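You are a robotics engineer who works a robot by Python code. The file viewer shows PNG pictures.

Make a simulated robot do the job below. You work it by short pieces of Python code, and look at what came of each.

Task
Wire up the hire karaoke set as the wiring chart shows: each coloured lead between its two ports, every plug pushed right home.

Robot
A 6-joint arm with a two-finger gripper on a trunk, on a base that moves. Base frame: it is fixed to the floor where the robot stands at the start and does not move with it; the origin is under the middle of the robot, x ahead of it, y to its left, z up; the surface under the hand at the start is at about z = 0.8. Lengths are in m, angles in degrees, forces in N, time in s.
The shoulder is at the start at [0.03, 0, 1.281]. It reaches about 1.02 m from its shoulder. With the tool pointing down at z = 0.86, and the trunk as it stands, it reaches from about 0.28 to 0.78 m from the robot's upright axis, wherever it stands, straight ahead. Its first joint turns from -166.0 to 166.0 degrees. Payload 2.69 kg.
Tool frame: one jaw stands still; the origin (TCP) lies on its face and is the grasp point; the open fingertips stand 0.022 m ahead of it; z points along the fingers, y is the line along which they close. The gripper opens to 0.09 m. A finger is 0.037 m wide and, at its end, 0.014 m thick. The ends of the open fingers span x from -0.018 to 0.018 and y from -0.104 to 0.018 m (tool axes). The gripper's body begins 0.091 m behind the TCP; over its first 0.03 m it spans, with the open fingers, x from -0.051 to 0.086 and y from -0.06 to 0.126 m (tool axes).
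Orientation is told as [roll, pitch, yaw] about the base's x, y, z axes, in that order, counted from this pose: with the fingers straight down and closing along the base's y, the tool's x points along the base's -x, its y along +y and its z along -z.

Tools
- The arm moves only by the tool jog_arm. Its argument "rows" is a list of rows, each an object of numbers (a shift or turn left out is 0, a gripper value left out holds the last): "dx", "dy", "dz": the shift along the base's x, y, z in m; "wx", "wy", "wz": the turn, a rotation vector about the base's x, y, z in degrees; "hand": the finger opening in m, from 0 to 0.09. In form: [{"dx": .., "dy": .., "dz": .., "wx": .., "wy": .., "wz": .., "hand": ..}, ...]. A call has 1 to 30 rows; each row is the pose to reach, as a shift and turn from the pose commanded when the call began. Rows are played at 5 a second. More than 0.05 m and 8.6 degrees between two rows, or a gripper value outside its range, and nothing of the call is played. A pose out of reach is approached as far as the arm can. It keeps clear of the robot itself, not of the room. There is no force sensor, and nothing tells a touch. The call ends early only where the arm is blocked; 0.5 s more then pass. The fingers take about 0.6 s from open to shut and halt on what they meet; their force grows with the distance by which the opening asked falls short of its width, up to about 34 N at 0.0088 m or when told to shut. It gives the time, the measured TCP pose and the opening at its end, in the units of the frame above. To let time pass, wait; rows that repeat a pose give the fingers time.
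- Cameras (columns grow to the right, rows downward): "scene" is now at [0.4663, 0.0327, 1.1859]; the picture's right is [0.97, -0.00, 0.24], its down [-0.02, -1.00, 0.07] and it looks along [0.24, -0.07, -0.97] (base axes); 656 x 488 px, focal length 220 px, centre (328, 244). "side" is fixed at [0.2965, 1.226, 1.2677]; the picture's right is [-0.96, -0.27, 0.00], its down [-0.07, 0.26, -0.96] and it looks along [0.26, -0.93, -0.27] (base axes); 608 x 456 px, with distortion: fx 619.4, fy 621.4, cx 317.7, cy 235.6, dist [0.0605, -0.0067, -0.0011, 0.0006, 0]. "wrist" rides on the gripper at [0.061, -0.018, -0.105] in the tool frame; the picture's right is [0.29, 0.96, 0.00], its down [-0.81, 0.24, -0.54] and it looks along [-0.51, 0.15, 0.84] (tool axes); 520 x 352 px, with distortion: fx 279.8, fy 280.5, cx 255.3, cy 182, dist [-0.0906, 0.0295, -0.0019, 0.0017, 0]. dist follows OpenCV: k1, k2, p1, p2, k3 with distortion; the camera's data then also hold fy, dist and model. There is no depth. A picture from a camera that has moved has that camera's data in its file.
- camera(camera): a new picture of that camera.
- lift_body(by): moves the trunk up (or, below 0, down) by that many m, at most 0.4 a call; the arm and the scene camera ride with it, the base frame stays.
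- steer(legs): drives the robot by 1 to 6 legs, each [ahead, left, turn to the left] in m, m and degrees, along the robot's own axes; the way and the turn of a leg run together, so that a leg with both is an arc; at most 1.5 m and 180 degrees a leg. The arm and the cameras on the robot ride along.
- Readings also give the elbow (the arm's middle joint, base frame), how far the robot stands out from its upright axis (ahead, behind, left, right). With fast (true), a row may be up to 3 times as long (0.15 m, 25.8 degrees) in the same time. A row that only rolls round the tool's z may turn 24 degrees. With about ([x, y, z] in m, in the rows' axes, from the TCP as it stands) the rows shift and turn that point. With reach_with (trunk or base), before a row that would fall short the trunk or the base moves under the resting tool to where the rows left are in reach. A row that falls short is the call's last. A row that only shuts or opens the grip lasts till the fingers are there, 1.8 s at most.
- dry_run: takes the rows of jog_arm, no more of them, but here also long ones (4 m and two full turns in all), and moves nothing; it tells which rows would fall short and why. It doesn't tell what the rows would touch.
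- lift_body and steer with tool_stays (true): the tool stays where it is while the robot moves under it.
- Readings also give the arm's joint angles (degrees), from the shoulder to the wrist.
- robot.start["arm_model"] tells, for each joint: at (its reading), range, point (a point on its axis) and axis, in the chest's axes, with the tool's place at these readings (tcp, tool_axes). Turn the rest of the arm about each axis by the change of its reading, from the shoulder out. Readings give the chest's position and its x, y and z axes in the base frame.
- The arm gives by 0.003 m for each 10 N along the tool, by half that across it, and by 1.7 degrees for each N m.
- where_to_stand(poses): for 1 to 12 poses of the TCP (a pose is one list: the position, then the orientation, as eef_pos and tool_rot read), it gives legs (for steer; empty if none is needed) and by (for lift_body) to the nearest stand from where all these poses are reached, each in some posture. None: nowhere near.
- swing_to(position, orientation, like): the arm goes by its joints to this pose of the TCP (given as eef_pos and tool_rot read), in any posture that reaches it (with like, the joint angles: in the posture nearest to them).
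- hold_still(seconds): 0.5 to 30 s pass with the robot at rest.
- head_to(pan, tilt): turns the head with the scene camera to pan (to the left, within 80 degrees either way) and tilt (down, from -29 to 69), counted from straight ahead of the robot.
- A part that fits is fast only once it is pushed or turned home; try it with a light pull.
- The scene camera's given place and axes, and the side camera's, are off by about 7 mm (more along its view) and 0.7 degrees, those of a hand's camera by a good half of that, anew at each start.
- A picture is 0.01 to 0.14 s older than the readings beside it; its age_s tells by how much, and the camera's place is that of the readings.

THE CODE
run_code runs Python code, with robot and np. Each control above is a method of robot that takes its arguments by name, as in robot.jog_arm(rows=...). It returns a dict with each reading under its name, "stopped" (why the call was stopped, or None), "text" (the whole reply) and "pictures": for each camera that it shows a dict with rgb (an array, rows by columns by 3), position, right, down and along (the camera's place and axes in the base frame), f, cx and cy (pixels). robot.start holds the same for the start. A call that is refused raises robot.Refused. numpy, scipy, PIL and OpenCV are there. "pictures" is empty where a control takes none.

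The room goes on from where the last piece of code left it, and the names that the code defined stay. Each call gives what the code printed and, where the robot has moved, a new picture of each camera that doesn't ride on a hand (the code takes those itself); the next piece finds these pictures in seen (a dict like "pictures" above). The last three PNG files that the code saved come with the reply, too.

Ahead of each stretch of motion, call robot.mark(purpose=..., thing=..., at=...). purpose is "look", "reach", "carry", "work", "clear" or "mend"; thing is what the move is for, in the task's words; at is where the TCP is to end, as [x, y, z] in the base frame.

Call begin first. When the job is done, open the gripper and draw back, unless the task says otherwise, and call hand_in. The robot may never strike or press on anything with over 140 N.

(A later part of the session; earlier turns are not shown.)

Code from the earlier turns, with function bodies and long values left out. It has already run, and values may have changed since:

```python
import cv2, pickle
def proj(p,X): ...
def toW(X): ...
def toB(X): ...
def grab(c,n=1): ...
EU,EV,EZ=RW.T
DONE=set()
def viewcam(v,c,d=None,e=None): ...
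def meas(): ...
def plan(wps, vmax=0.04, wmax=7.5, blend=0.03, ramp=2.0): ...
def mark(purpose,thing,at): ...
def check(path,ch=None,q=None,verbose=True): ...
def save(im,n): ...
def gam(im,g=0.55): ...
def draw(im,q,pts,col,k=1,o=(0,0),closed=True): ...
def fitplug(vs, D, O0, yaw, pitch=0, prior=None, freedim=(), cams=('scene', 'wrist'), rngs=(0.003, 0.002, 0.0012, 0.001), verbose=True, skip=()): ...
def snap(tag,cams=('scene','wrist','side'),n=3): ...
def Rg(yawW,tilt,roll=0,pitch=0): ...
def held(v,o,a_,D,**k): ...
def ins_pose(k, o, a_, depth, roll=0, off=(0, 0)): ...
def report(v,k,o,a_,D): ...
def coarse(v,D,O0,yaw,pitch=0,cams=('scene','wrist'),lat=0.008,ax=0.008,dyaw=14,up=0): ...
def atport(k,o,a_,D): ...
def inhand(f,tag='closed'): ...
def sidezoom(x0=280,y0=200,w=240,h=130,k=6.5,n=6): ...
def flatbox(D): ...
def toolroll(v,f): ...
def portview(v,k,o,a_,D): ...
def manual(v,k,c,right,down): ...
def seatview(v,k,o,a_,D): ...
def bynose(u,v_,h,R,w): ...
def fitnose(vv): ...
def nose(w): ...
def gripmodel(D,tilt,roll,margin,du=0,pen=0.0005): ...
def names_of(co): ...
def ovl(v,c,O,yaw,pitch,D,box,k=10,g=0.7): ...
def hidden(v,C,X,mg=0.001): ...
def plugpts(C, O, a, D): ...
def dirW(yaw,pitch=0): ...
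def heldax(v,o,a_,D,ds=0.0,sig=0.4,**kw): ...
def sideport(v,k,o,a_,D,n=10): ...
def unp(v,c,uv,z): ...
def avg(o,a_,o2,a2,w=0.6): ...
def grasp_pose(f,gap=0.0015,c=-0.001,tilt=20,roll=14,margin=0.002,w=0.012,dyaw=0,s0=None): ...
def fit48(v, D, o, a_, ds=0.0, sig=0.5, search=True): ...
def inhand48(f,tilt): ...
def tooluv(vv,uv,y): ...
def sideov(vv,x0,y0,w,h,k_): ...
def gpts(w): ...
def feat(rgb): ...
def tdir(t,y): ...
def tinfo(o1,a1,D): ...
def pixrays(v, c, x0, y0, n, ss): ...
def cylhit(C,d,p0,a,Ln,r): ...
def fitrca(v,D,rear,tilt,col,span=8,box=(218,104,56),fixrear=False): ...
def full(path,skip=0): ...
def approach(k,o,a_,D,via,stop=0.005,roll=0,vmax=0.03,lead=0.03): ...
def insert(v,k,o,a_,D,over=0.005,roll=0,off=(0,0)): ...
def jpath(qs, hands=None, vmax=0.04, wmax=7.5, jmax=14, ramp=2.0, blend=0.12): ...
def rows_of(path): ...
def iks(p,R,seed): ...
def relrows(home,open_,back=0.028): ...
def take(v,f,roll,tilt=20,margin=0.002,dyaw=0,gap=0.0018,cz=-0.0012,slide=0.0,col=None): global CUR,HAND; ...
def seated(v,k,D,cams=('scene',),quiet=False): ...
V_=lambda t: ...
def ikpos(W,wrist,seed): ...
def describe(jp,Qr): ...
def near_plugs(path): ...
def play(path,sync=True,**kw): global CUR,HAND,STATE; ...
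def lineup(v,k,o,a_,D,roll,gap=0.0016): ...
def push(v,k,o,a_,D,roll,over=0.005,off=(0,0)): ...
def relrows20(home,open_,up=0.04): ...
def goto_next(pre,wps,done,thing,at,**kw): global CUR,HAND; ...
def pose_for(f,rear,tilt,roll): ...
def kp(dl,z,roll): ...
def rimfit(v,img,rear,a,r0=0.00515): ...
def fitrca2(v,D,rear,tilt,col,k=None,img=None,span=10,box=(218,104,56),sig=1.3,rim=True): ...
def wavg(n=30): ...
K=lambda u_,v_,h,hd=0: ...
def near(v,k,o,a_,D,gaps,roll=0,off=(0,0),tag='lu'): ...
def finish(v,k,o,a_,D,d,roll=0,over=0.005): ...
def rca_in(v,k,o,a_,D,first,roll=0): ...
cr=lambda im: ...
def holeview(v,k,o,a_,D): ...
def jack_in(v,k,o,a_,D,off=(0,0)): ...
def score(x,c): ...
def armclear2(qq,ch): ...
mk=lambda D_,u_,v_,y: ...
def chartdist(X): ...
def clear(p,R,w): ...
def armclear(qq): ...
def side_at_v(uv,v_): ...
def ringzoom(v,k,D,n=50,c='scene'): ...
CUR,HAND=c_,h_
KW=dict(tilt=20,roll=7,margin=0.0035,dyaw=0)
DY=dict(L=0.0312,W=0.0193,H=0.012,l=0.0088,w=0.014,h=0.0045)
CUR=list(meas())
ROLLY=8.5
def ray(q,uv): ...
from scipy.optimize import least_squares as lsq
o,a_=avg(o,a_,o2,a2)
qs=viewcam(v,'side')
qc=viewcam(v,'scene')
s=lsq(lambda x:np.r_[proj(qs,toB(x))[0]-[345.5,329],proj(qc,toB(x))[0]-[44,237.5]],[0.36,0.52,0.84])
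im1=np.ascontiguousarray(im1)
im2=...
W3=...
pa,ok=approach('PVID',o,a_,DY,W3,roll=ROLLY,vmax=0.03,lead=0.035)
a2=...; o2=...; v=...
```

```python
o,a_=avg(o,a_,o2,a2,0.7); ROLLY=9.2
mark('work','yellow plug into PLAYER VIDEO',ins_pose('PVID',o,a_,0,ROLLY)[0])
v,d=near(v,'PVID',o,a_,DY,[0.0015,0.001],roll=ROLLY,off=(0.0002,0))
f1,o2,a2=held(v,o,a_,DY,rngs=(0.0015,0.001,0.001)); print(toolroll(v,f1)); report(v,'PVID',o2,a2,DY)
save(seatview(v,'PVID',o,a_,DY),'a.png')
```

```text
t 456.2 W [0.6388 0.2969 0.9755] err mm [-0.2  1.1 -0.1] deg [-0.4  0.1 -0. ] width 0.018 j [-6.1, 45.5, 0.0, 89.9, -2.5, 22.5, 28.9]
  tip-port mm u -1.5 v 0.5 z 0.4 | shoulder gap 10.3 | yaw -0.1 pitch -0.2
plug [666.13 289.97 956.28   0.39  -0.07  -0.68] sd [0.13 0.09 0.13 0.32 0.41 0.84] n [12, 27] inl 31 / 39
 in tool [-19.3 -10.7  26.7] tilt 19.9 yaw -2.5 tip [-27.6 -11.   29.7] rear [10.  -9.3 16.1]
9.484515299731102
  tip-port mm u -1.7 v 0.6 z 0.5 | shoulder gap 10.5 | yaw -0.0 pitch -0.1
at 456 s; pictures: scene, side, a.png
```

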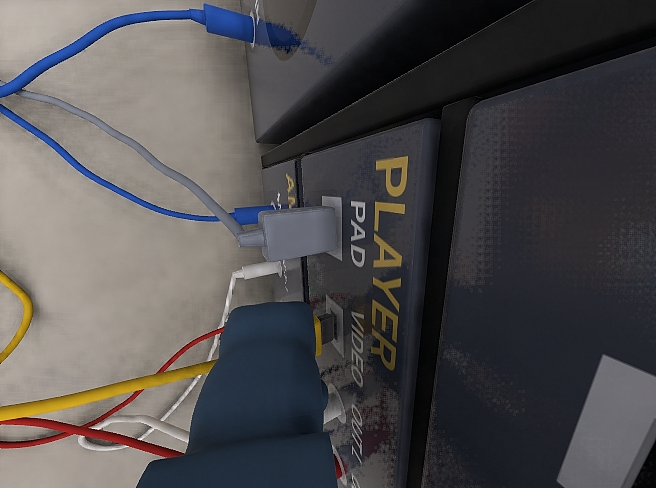

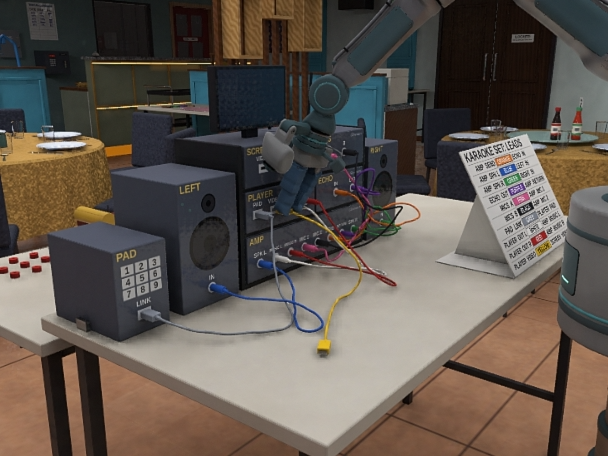

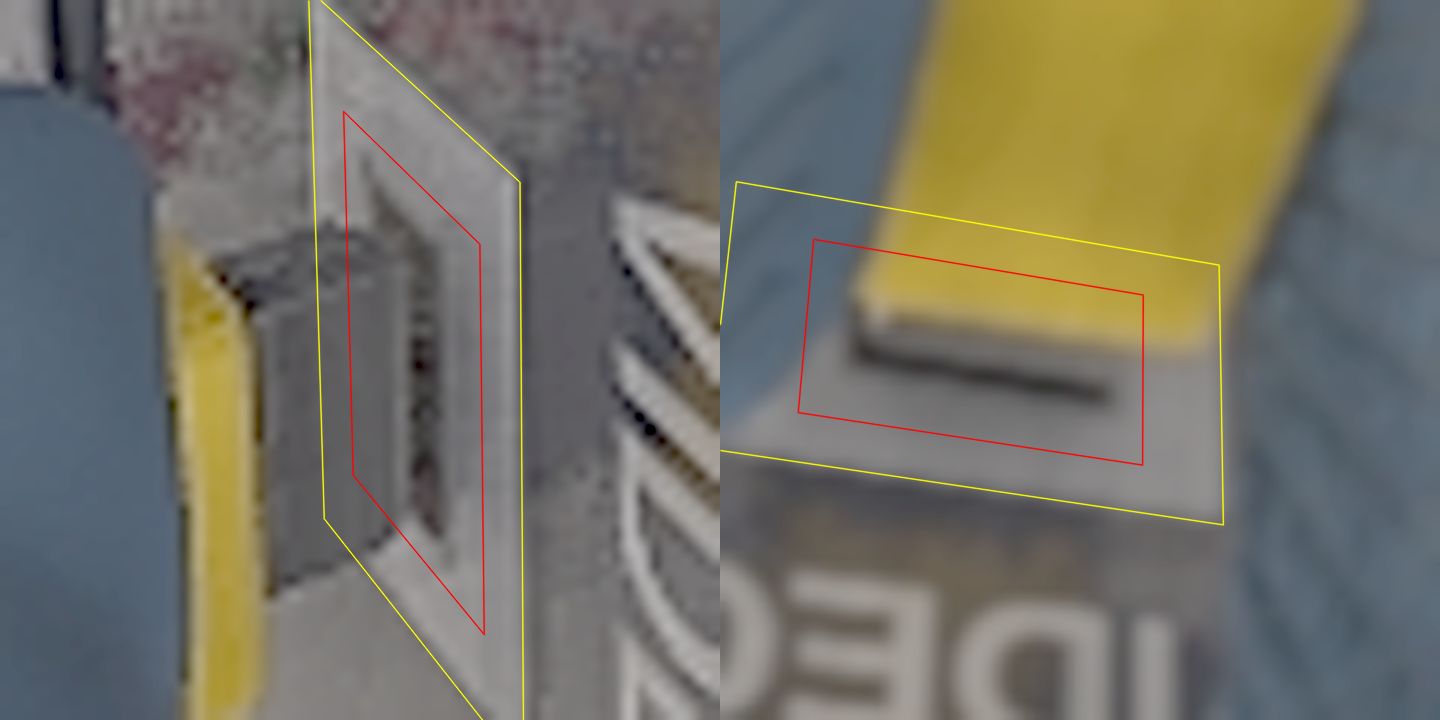

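```python
o,a_=avg(o,a_,o2,a2,0.5)
v,d=near(v,'PVID',o,a_,DY,[0.0006,-0.001,-0.0025],roll=ROLLY,off=(0.0002,0),tag='en')
f1,o2,a2=held(v,o,a_,DY,rngs=(0.0015,0.001,0.001),skip=()); report(v,'PVID',o2,a2,DY)
save(seatview(v,'PVID',o,a_,DY),'a.png')
```

```text
t 457.1 W [0.6415 0.295  0.9746] err mm [-1.  -0.9 -1. ] deg [ 0.1  0.3 -0. ] width 0.018 j [-5.8, 45.8, 0.0, 89.4, -1.1, 22.5, 27.5]
  tip-port mm u 1.2 v -0.4 z -0.5 | shoulder gap 7.6 | yaw -0.1 pitch -0.2
plug [668.33 289.14 955.88   1.46  -0.1    0.54] sd [0.12 0.1  0.12 0.35 0.42 0.84] n [11, 28] inl 32 / 39
 in tool [-18.9 -10.4  26. ] tilt 20.0 yaw -1.4 tip [-27.2 -10.6  29. ] rear [10.4 -9.6 15.3]
  tip-port mm u 0.5 v -0.1 z 0.1 | shoulder gap 8.3 | yaw 1.1 pitch -0.1
at 457 s; pictures: scene, side, a.png
```

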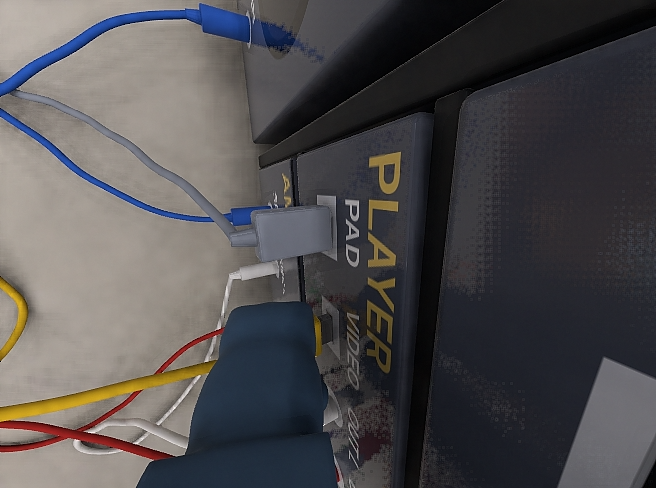

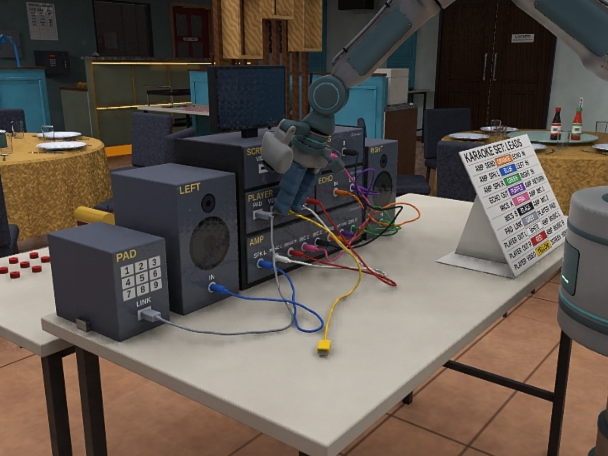

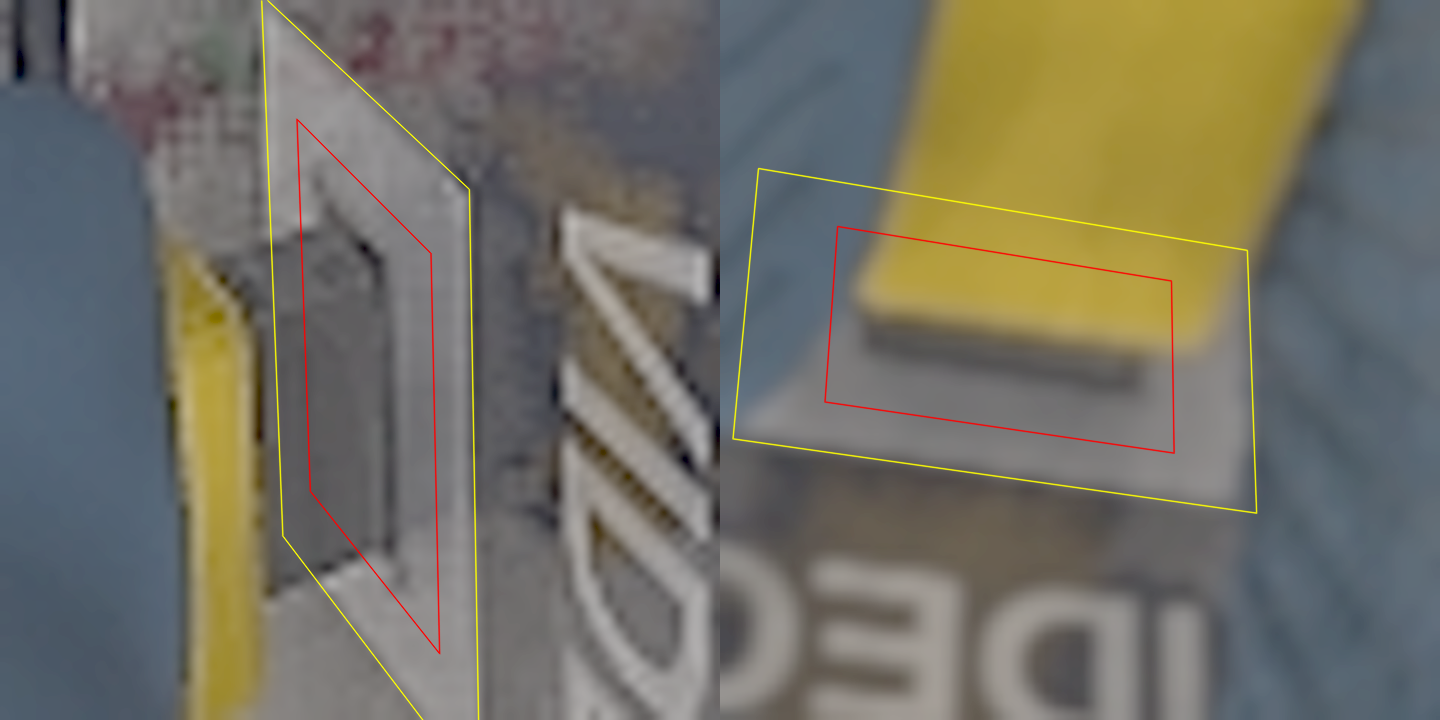

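```python
v,d,HOME=finish(v,'PVID',o,a_,DY,d,roll=ROLLY)
f1,o2,a2=held(v,o,a_,dict(DY),rngs=(0.0015,0.001,0.001),skip=(2,3,4)); report(v,'PVID',o2,a2,DY)
save(seatview(v,'PVID',o,a_,DY),'a.png'); save(f1['im'],'b.png')
save(cv2.resize(gam(grab('side',6)['rgb'][300:380,285:365],0.8),None,fx=10,fy=10,interpolation=cv2.INTER_CUBIC),'c.png')
```

```text
t 458.2 W [0.6482 0.2954 0.9752] err mm [-5.6 -0.2 -0.4] deg [-0.2  0.6 -0.3] width 0.018 j [-5.5, 47.1, 0.0, 86.8, -1.1, 24.4, 27.5]
  tip-port mm u 8.6 v -0.3 z -0.4 | shoulder gap 0.2 | yaw -0.4 pitch -0.6
plug [676.94 290.08 955.02   2.03   0.01   0.97] sd [0.47 0.28 0.47 2.6  7.61 2.01] n [1, 17] inl 15 / 18
 in tool [-19.7  -9.9  27.5] tilt 19.7 yaw -0.4 tip [-28.  -10.   30.5] rear [ 9.7 -9.7 17. ]
  tip-port mm u 9.2 v 0.9 z -0.8 | shoulder gap -0.4 | yaw 1.6 pitch 0.0
at 458 s; pictures: scene, side, a.png, b.png, c.png
```

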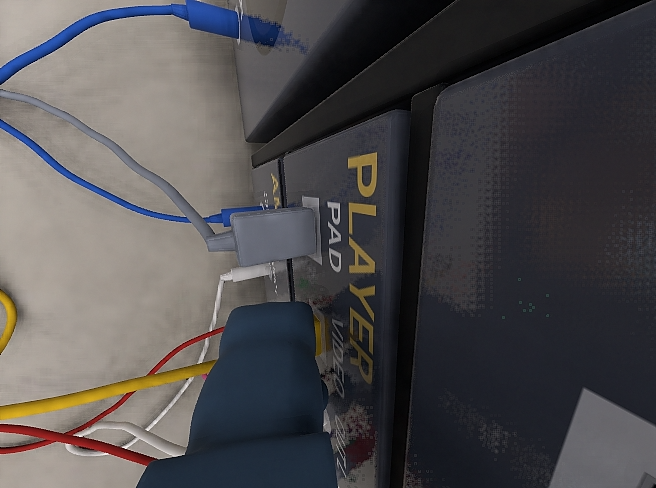

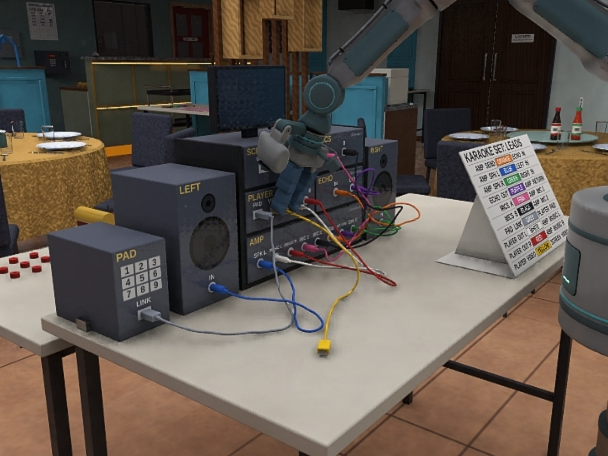

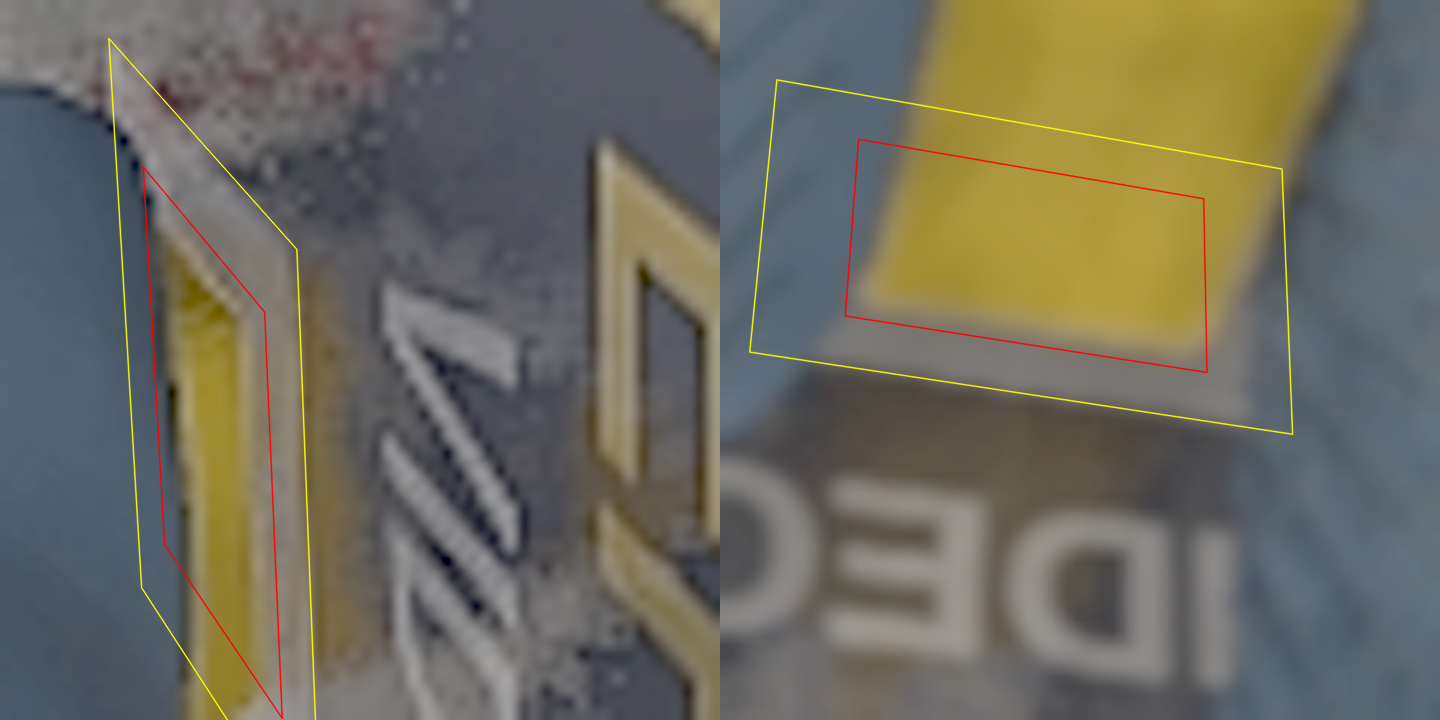

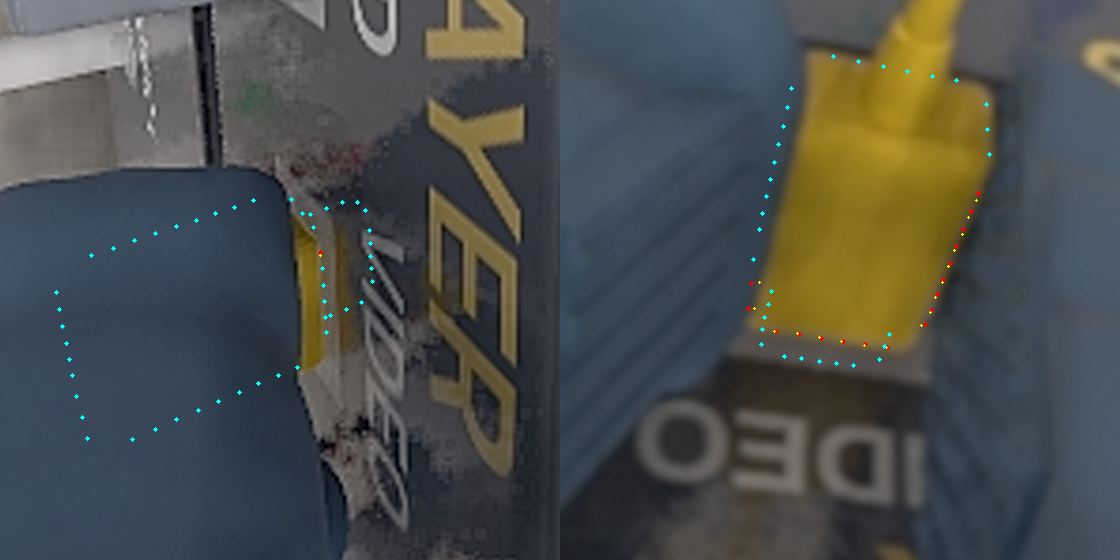

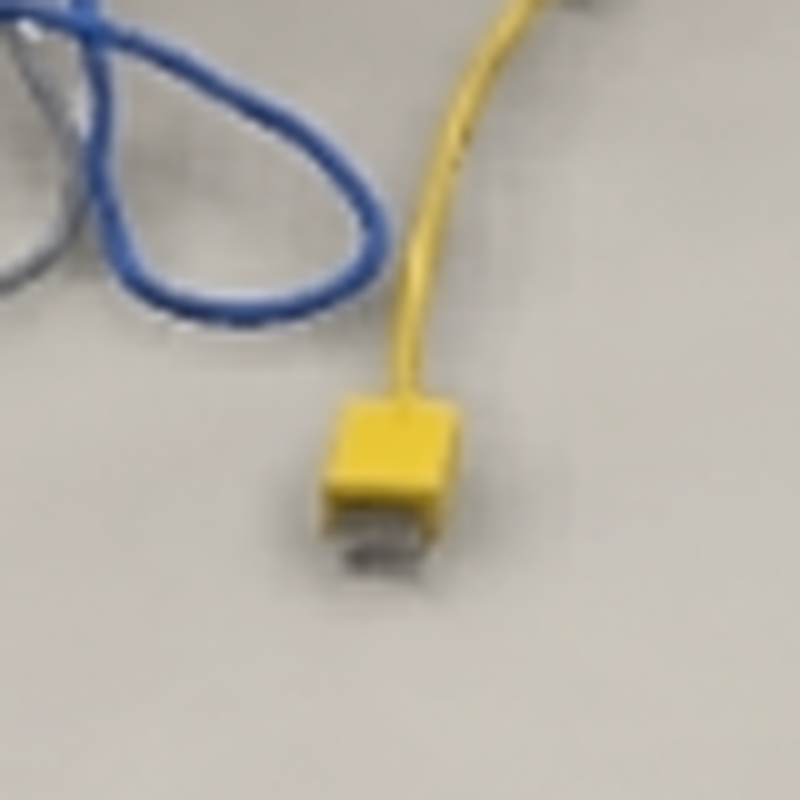

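```python
v=snap('y2side',n=3)
S=unp(v,'side',np.array([323.0,348.5]),0.812); Rr_=unp(v,'side',np.array([324.7,339.6]),0.812); print(S,Rr_,np.degrees(np.arctan2(*(S-Rr_)[::-1])),np.linalg.norm(S-Rr_))
f=fitplug(v,DY,np.r_[S,0.806],np.degrees(np.arctan2(*(S-Rr_)[::-1])),prior=flatbox(DY),cams=('side',),rngs=(0.002,0.0015,0.001)); save(f['im'],'a.png')
DONE_=set(DONE); print(type(DONE))
gp,gR=grasp_pose(f,gap=0.005,c=0.04,w=0.032,**KW); print(toW(gp))
pre=relrows20(HOME,0.027)
wps=[(toB([0.575,0.325,1.065]),Rg(12,20,8),0.027),(toB([0.46,0.44,1.0]),Rg(65,20,7),0.032),(gp+EZ*0.03,Rg(f['yaw']-8,20,7),0.032),(gp,gR,0.032)]
c0,h0=list(CUR),HAND; CUR=[pre[-1][0],pre[-1][1]]; HAND=pre[-1][2]
rest=plan(wps,vmax=0.037,blend=0.018,ramp=1.5); CUR,HAND=c0,h0
print(full(pre+rest,3)); near_plugs(rest); print(check(pre+rest)[1][::2].round())
```

```text
[0.3728 0.518 ] [0.3904 0.4899] 122.03249336207084 0.03313122181371414
plug [369.33 523.86 805.97 123.74   0.04  -0.3 ] sd [0.47 0.61 0.3  0.66 0.39 0.65] n [45] inl 30 / 45
<class 'set'>
[0.3787 0.4974 0.8684]
OK rows 24 err 0.0000 min [-26.  35.  80.  -1.  24. -97.] max [-5. 60. 98. 34. 46. 28.] step [ 2.  4.  3.  5.  2. 10.]
  clear of panel, chart (mm) [ 10 230] at rows [0 0] of 21
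  arm clear of chart, cabinets [272  92] at [1 1]
True
  plugs {}
OK rows 24 err 0.0000 min [-26.  35.  80.  -1.  24. -97.] max [-5. 60. 98. 34. 46. 28.] step [ 2.  4.  3.  5.  2. 10.]
[[ -6.  47.  87.  -1.  24.  28.]
 [ -5.  47.  87.  -1.  24.  27.]
 [ -6.  46.  88.  -1.  24.  28.]
 [ -7.  40.  92.  -1.  25.  27.]
 [-11.  35.  95.   2.  28.  19.]
 [-13.  35.  97.  11.  27.  -0.]
 [-15.  37.  98.  20.  27. -20.]
 [-18.  39.  97.  26.  29. -37.]
 [-20.  42.  95.  30.  32. -52.]
 [-22.  46.  93.  33.  35. -67.]
 [-23.  50.  89.  33.  39. -79.]
 [-26.  55.  85.  32.  43. -89.]
 [-26.  60.  80.  30.  46. -97.]]
at 458 s; pictures: a.png
```

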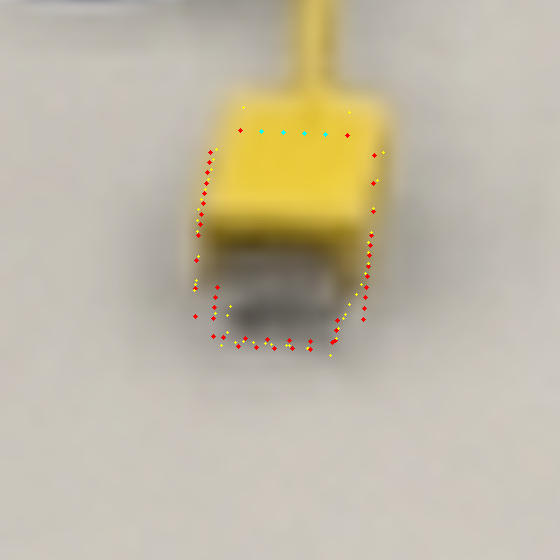

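```python
f=dict(f,O=np.r_[S,0.806],yaw=122.)
gp,gR=grasp_pose(f,gap=0.004,c=0.035,w=0.030,**KW)
wps=[(toB([0.575,0.325,1.065]),Rg(12,20,8),0.027),(toB([0.46,0.44,1.0]),Rg(65,20,7),0.030),(gp+EZ*0.03,Rg(f['yaw']-8,20,7),0.030),(gp,gR,0.030)]
DONE.add('PVID')
v=goto_next(pre,wps,'yellow plug','other yellow plug',grasp_pose(f,**KW)[0])
O_,y_=coarse(v,DY,f['O'],f['yaw']); f=fitplug(v,DY,O_,y_,prior=flatbox(DY),rngs=(0.0015,0.001,0.001)); save(f['im'],'a.png')
save(cv2.resize(gam(v['pics']['side']['rgb'][130:300,200:370],0.7),None,fx=5,fy=5,interpolation=cv2.INTER_CUBIC),'b.png')
```

```text
OK rows 24 err 0.0000 min [-25.  35.  81.  -1.  24. -97.] max [-5. 60. 98. 34. 45. 28.] step [ 2.  4.  3.  5.  2. 10.]
  clear of panel, chart (mm) [ 10 230] at rows [0 0] of 21
  arm clear of chart, cabinets [272  92] at [1 1]
  plugs {'PVID': 41}
t 459.5 W [0.6481 0.296  0.9752] err mm [ 1.4 -1.7 -0.7] deg [ 0.3 -0.1  0.1] width 0.0269 j [-5.5, 46.4, 0.0, 88.2, -0.6, 22.7, 26.6]
t 464.3 W [0.3816 0.4921 0.8617] err mm [-0.   0.8 -1.3] deg [-0.1  0.1 -0. ] width 0.0302 j [-25.4, 59.3, 0.0, 82.1, 31.3, 44.1, -97.3]
plug [374.91 515.46 805.61 120.61  -0.49   1.04] sd [0.06 0.07 0.11 0.2  0.3  0.5 ] n [27, 41] inl 60 / 68
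at 464 s; pictures: scene, side, a.png, b.png
```

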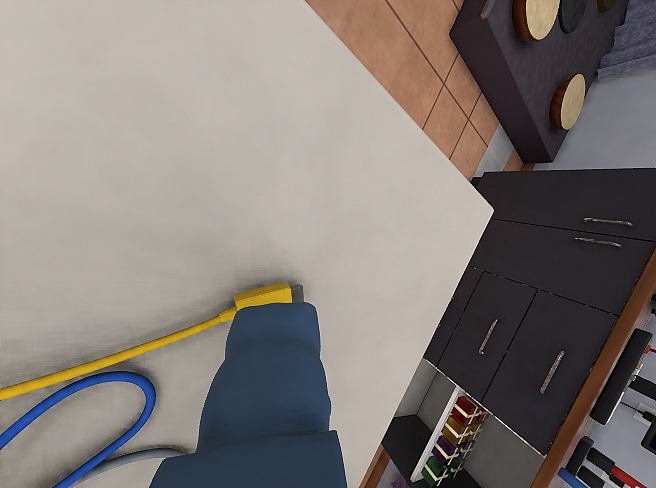

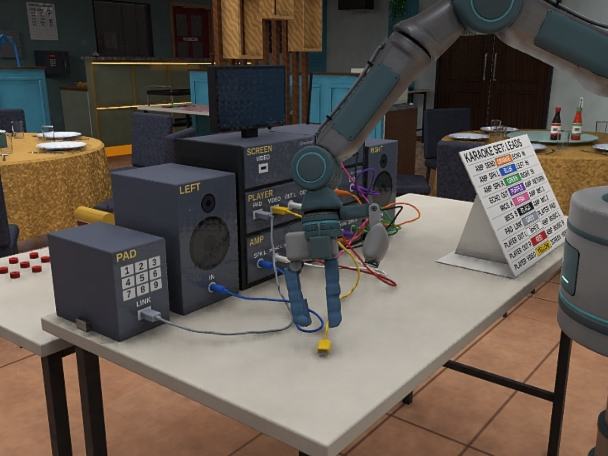

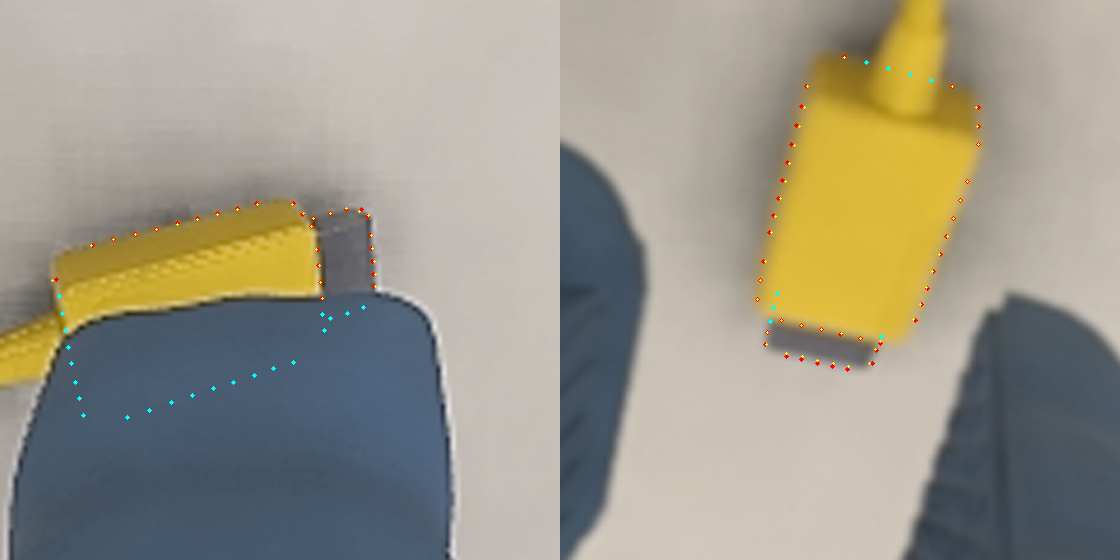

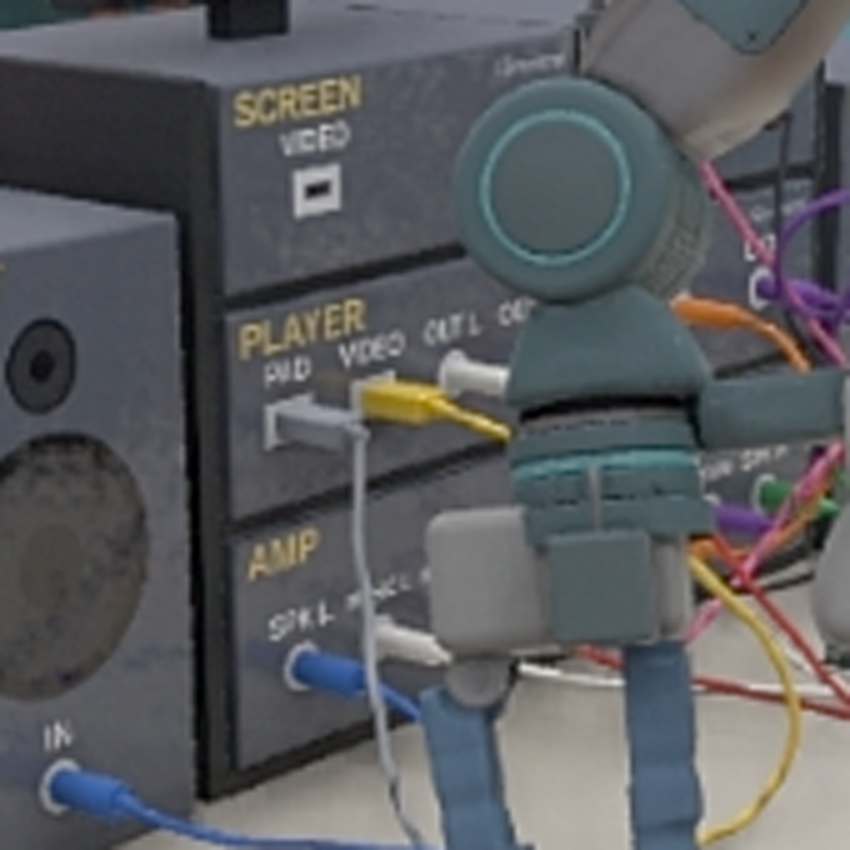

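```python
mark('reach','other yellow plug',grasp_pose(f,**KW)[0])
v,f1,o,a_=take(v,f,7,tilt=20,margin=0.0035,gap=0.0022)
print(toolroll(v,f1))
```

```text
clear of panel, chart (mm) [170 394] at rows [0 2] of 4
t 466.1 W [0.3804 0.4866 0.8286] err mm [-0.6 -0.8  0.1] deg [-0.1 -0.1 -0.1] width 0.0241 j [-25.2, 62.2, 0.0, 82.7, 33.4, 40.6, -98.9]
t 467.8 W [0.3823 0.488  0.8264] err mm [ 0.  -0.2  1.5] deg [-0.2  0.4 -0.2] width 0.0179 j [-25.0, 62.9, 0.0, 81.6, 33.3, 41.5, -98.6]
plug [374.99 515.66 806.23 119.21  -1.1   -2.41] sd [0.08 0.13 0.13 0.3  0.4  0.87] n [11, 29] inl 27 / 40
 in tool [-19.7 -10.   27.2] tilt 21.1 yaw -1.3 tip [-27.9 -10.2  30.4] rear [ 9.4 -9.3 16. ]
9.796231322416372
at 468 s; pictures: scene, side, a.png
```

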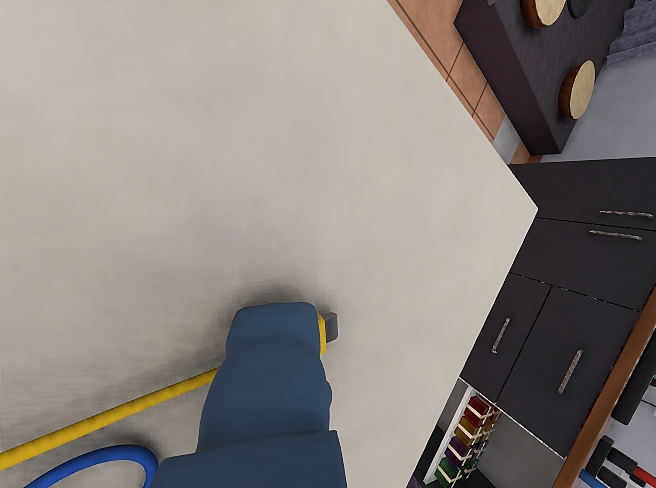

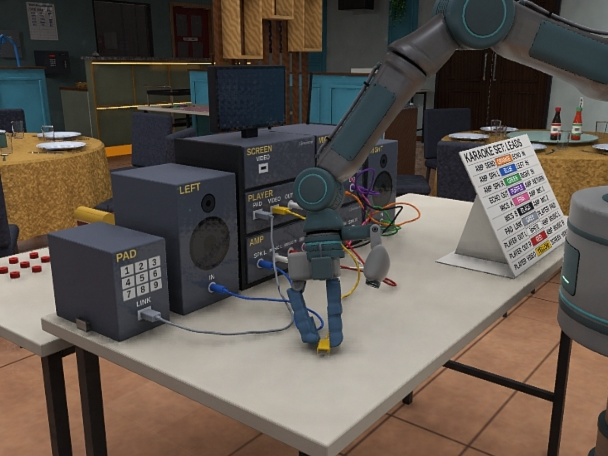

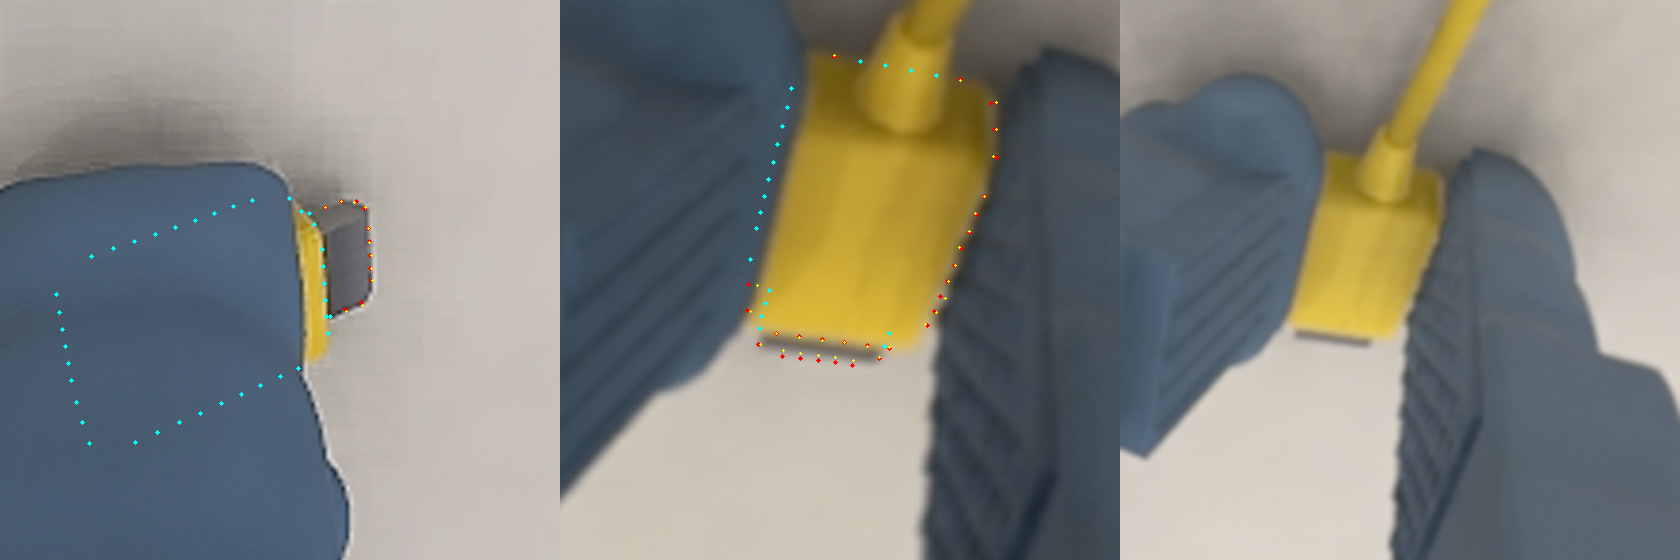

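```python
CUR=list(meas()); p0=toW(CUR[0]); ROLLY=9.2
W=[(toB([p0[0]+0.002,p0[1]-0.002,0.865]),CUR[1]),(toB([0.415,0.455,0.96]),Rg(88,20,7)),(toB([0.485,0.39,1.04]),Rg(35,20,8)),(toB([0.565,0.34,1.068]),Rg(4,20,9))]
pa,ok=approach('SVID',o,a_,DY,W,roll=ROLLY,vmax=0.032,stop=0.006); print(ok,len(pa)); near_plugs(pa)
if ok:
    mark('carry','other yellow plug',pa[-1][0]); play(pa)
    v=atport('SVID',o,a_,DY)
    f1,o2,a2=held(v,o,a_,DY,rngs=(0.0015,0.001,0.001)); save(f1['im'],'a.png'); print(toolroll(v,f1)); report(v,'SVID',o2,a2,DY)
    save(seatview(v,'SVID',o,a_,DY),'b.png')
```

```text
OK rows 25 err 0.0000 min [-25.  33.  81.  -6.  24. -99.] max [ -9.  63. 103.  35.  43.  37.] step [ 2.  4.  4.  5.  2. 11.]
  clear of panel, chart (mm) [ 19 268] at rows [23 18] of 25
  arm clear of chart, cabinets [330 173] at [18  2]
True 25
  plugs {}
t 473.7 W [0.6343 0.3283 1.0677] err mm [ 1.2 -0.2 -0.7] deg [-0.2 -0.2  0.5] width 0.0179 j [-9.3, 39.2, 0.0, 85.8, -5.6, 31.9, 34.9]
  rings [('scene', 'SVID')]
  tip-port mm u -4.6 v 0.3 z -0.9 | shoulder gap 13.4 | yaw 0.4 pitch 0.2
plug [ 662.88  322.83 1047.8     1.62    0.31    0.55] sd [0.09 0.09 0.11 0.29 0.37 0.84] n [15, 29] inl 39 / 44
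 in tool [-19.7  -9.6  27.4] tilt 21.1 yaw -0.5 tip [-27.9  -9.7  30.6] rear [ 9.4 -9.3 16.2]
8.393475364973646
  tip-port mm u -4.6 v 0.8 z -1.0 | shoulder gap 13.4 | yaw 1.2 pitch 0.3
at 474 s; pictures: scene, side, a.png, b.png
```

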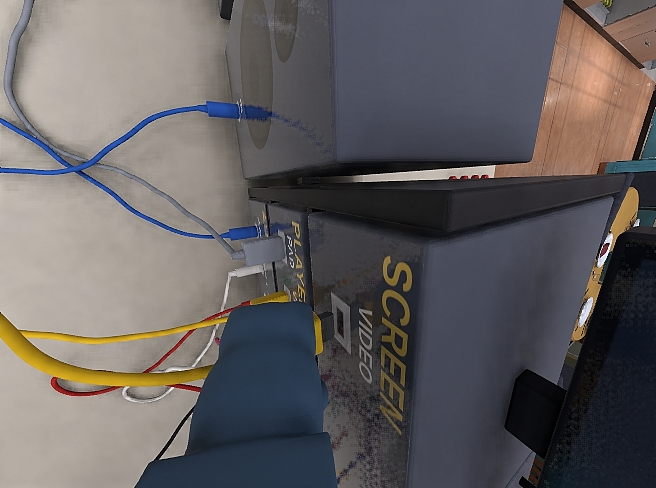

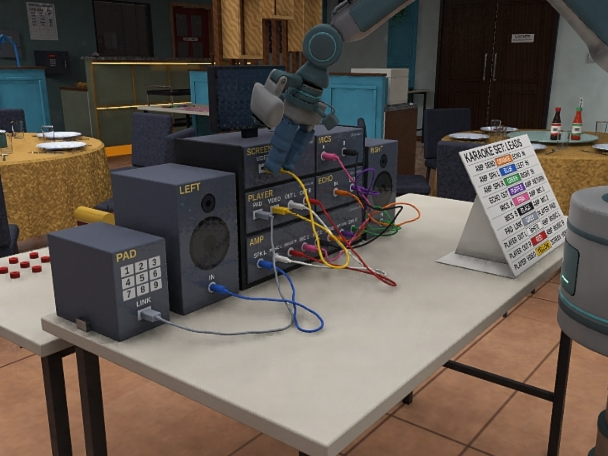

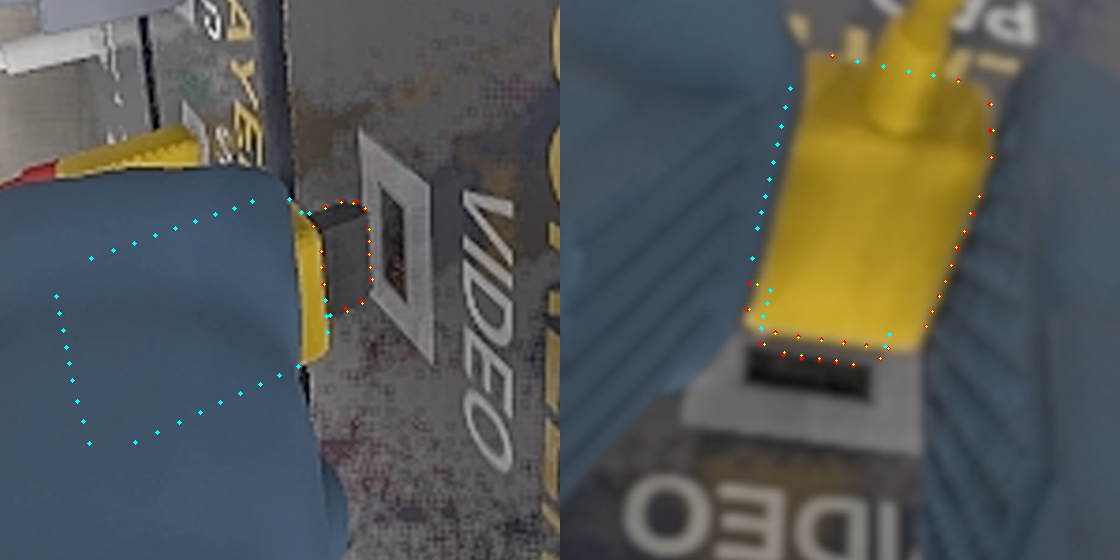

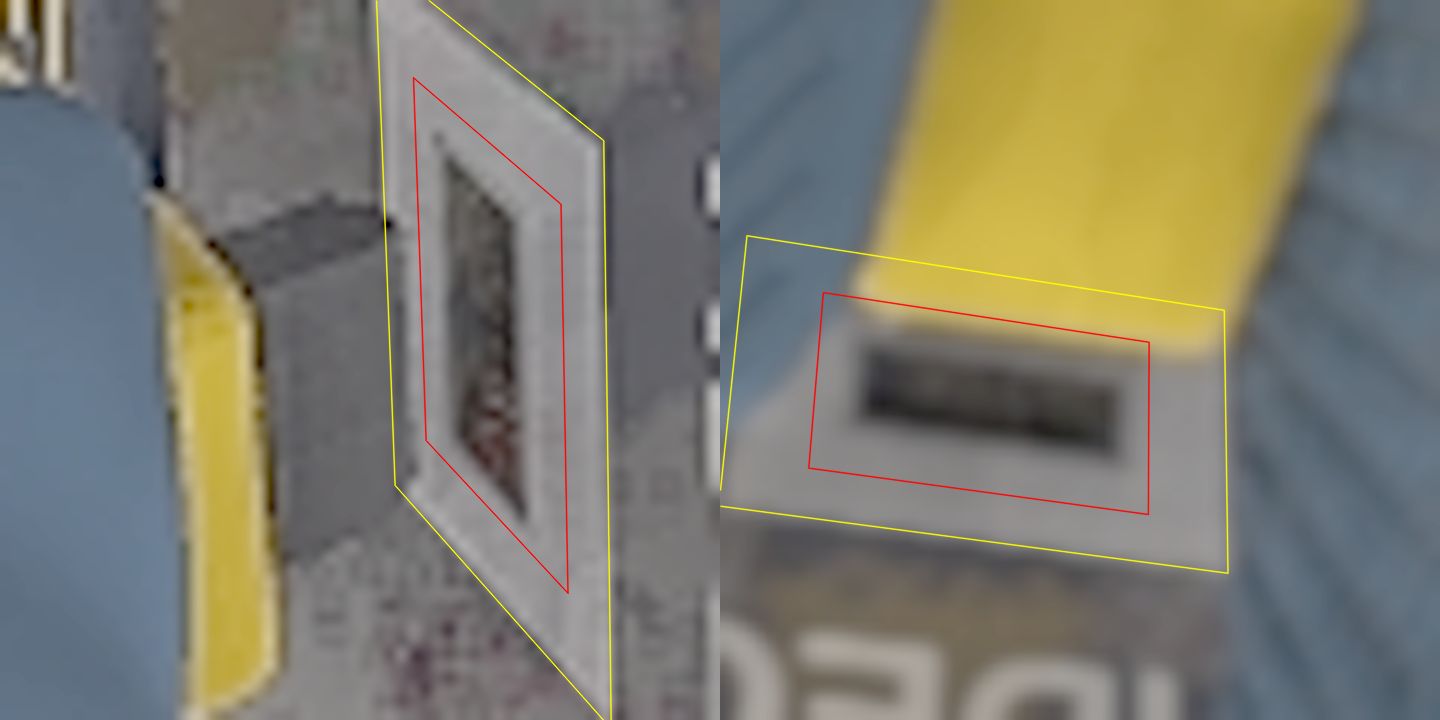

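```python
o,a_=avg(o,a_,o2,a2,0.7); ROLLY=8.9
mark('work','yellow plug into SCREEN VIDEO',ins_pose('SVID',o,a_,0,ROLLY)[0])
v,d=near(v,'SVID',o,a_,DY,[0.0026,0.001],roll=ROLLY,off=(0.0002,0))
f1,o2,a2=held(v,o,a_,DY,rngs=(0.0015,0.001,0.001)); print(toolroll(v,f1)); report(v,'SVID',o2,a2,DY)
save(seatview(v,'SVID',o,a_,DY),'a.png')
```

```text
t 474.4 W [0.637  0.3273 1.0681] err mm [-1.2 -1.5 -0.4] deg [-0.  -0.2 -0.1] width 0.0179 j [-9.2, 39.5, 0.0, 85.1, -6.1, 32.6, 36.2]
  tip-port mm u -1.6 v -1.2 z 0.2 | shoulder gap 10.4 | yaw -0.0 pitch 0.2
plug [ 666.04  321.05 1048.96    0.25    0.78    0.11] sd [0.09 0.08 0.1  0.27 0.41 0.85] n [14, 29] inl 33 / 43
 in tool [-19.7  -9.9  27.3] tilt 20.5 yaw -0.8 tip [-28.  -10.   30.4] rear [ 9.5 -9.4 16.4]
8.77063306223676
  tip-port mm u -1.5 v -1.4 z 0.3 | shoulder gap 10.3 | yaw -0.1 pitch 0.8
at 474 s; pictures: scene, side, a.png
```

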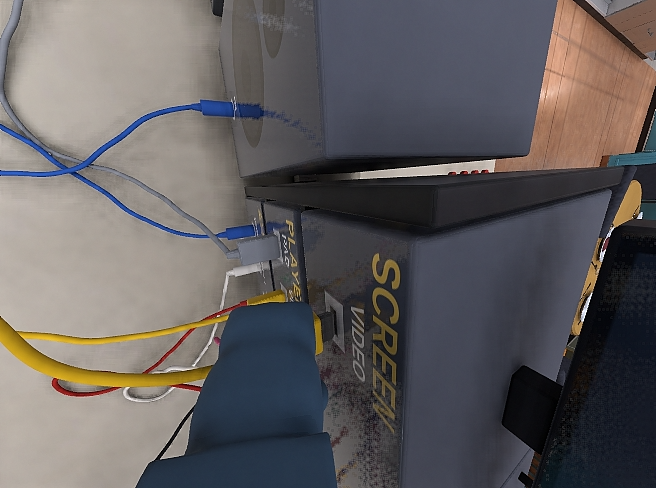

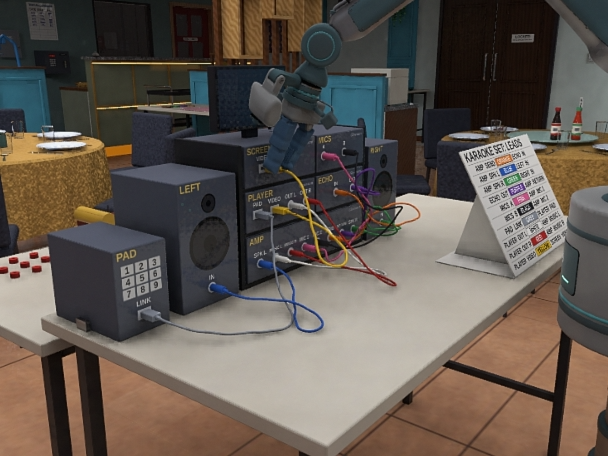

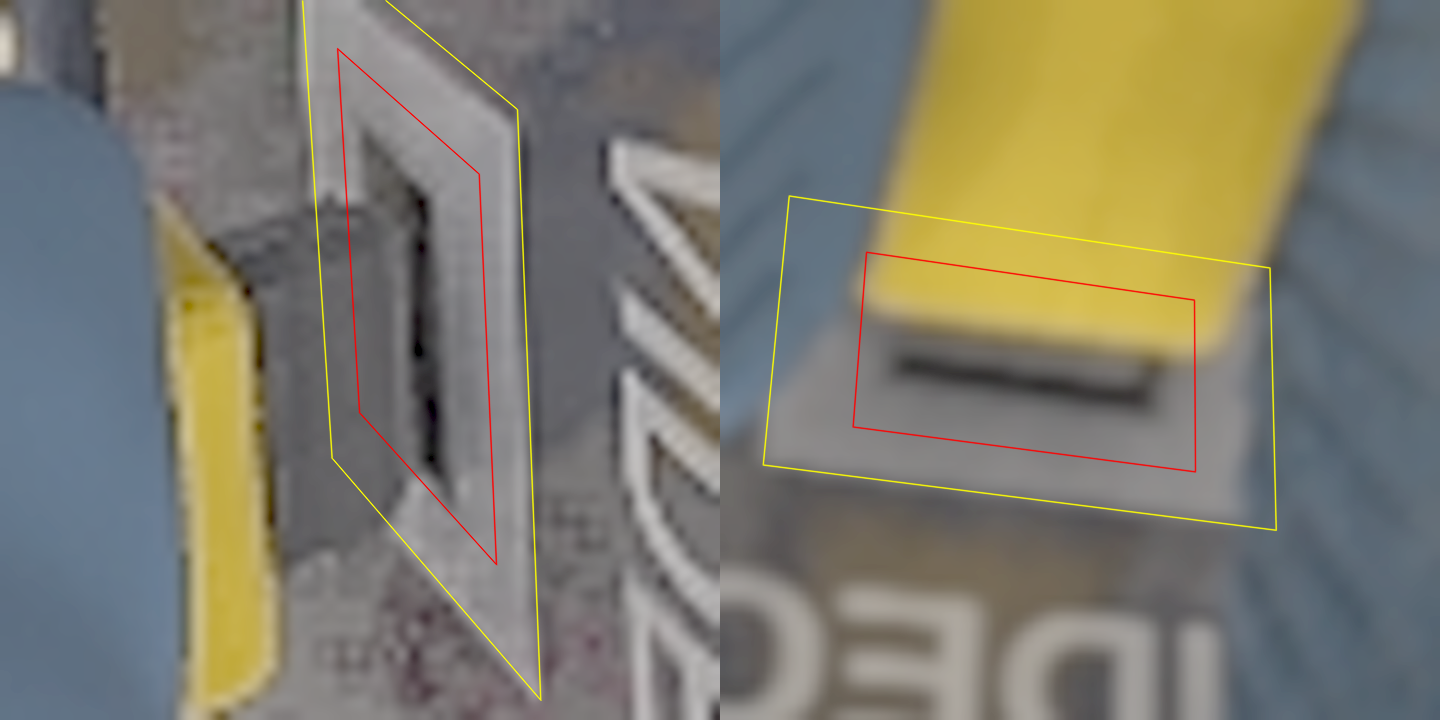

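```python
o,a_=avg(o,a_,o2,a2,0.5)
v,d=near(v,'SVID',o,a_,DY,[0.0012,0.0004,-0.001,-0.0025],roll=ROLLY,off=(0.0,0),tag='en')
f1,o2,a2=held(v,o,a_,DY,rngs=(0.0015,0.001,0.001)); report(v,'SVID',o2,a2,DY)
save(seatview(v,'SVID',o,a_,DY),'a.png')
```

```text
t 475.7 W [0.6396 0.3304 1.0687] err mm [-2.2  1.7  0.1] deg [-0.   0.3 -0.1] width 0.0179 j [-9.0, 40.3, 0.0, 83.4, -5.1, 34.1, 35.3]
  tip-port mm u 1.2 v 1.0 z -0.1 | shoulder gap 7.6 | yaw -0.1 pitch -0.3
plug [ 667.22  323.47 1049.83    2.08   -1.95    1.33] sd [0.11 0.09 0.12 0.31 0.41 0.8 ] n [11, 29] inl 33 / 40
 in tool [-18.6  -9.6  25.8] tilt 22.7 yaw 0.8 tip [-26.7  -9.4  29.2] rear [ 10.2 -10.   13.8]
  tip-port mm u -0.4 v 1.3 z 0.7 | shoulder gap 9.2 | yaw 1.7 pitch -1.9
at 476 s; pictures: scene, side, a.png
```

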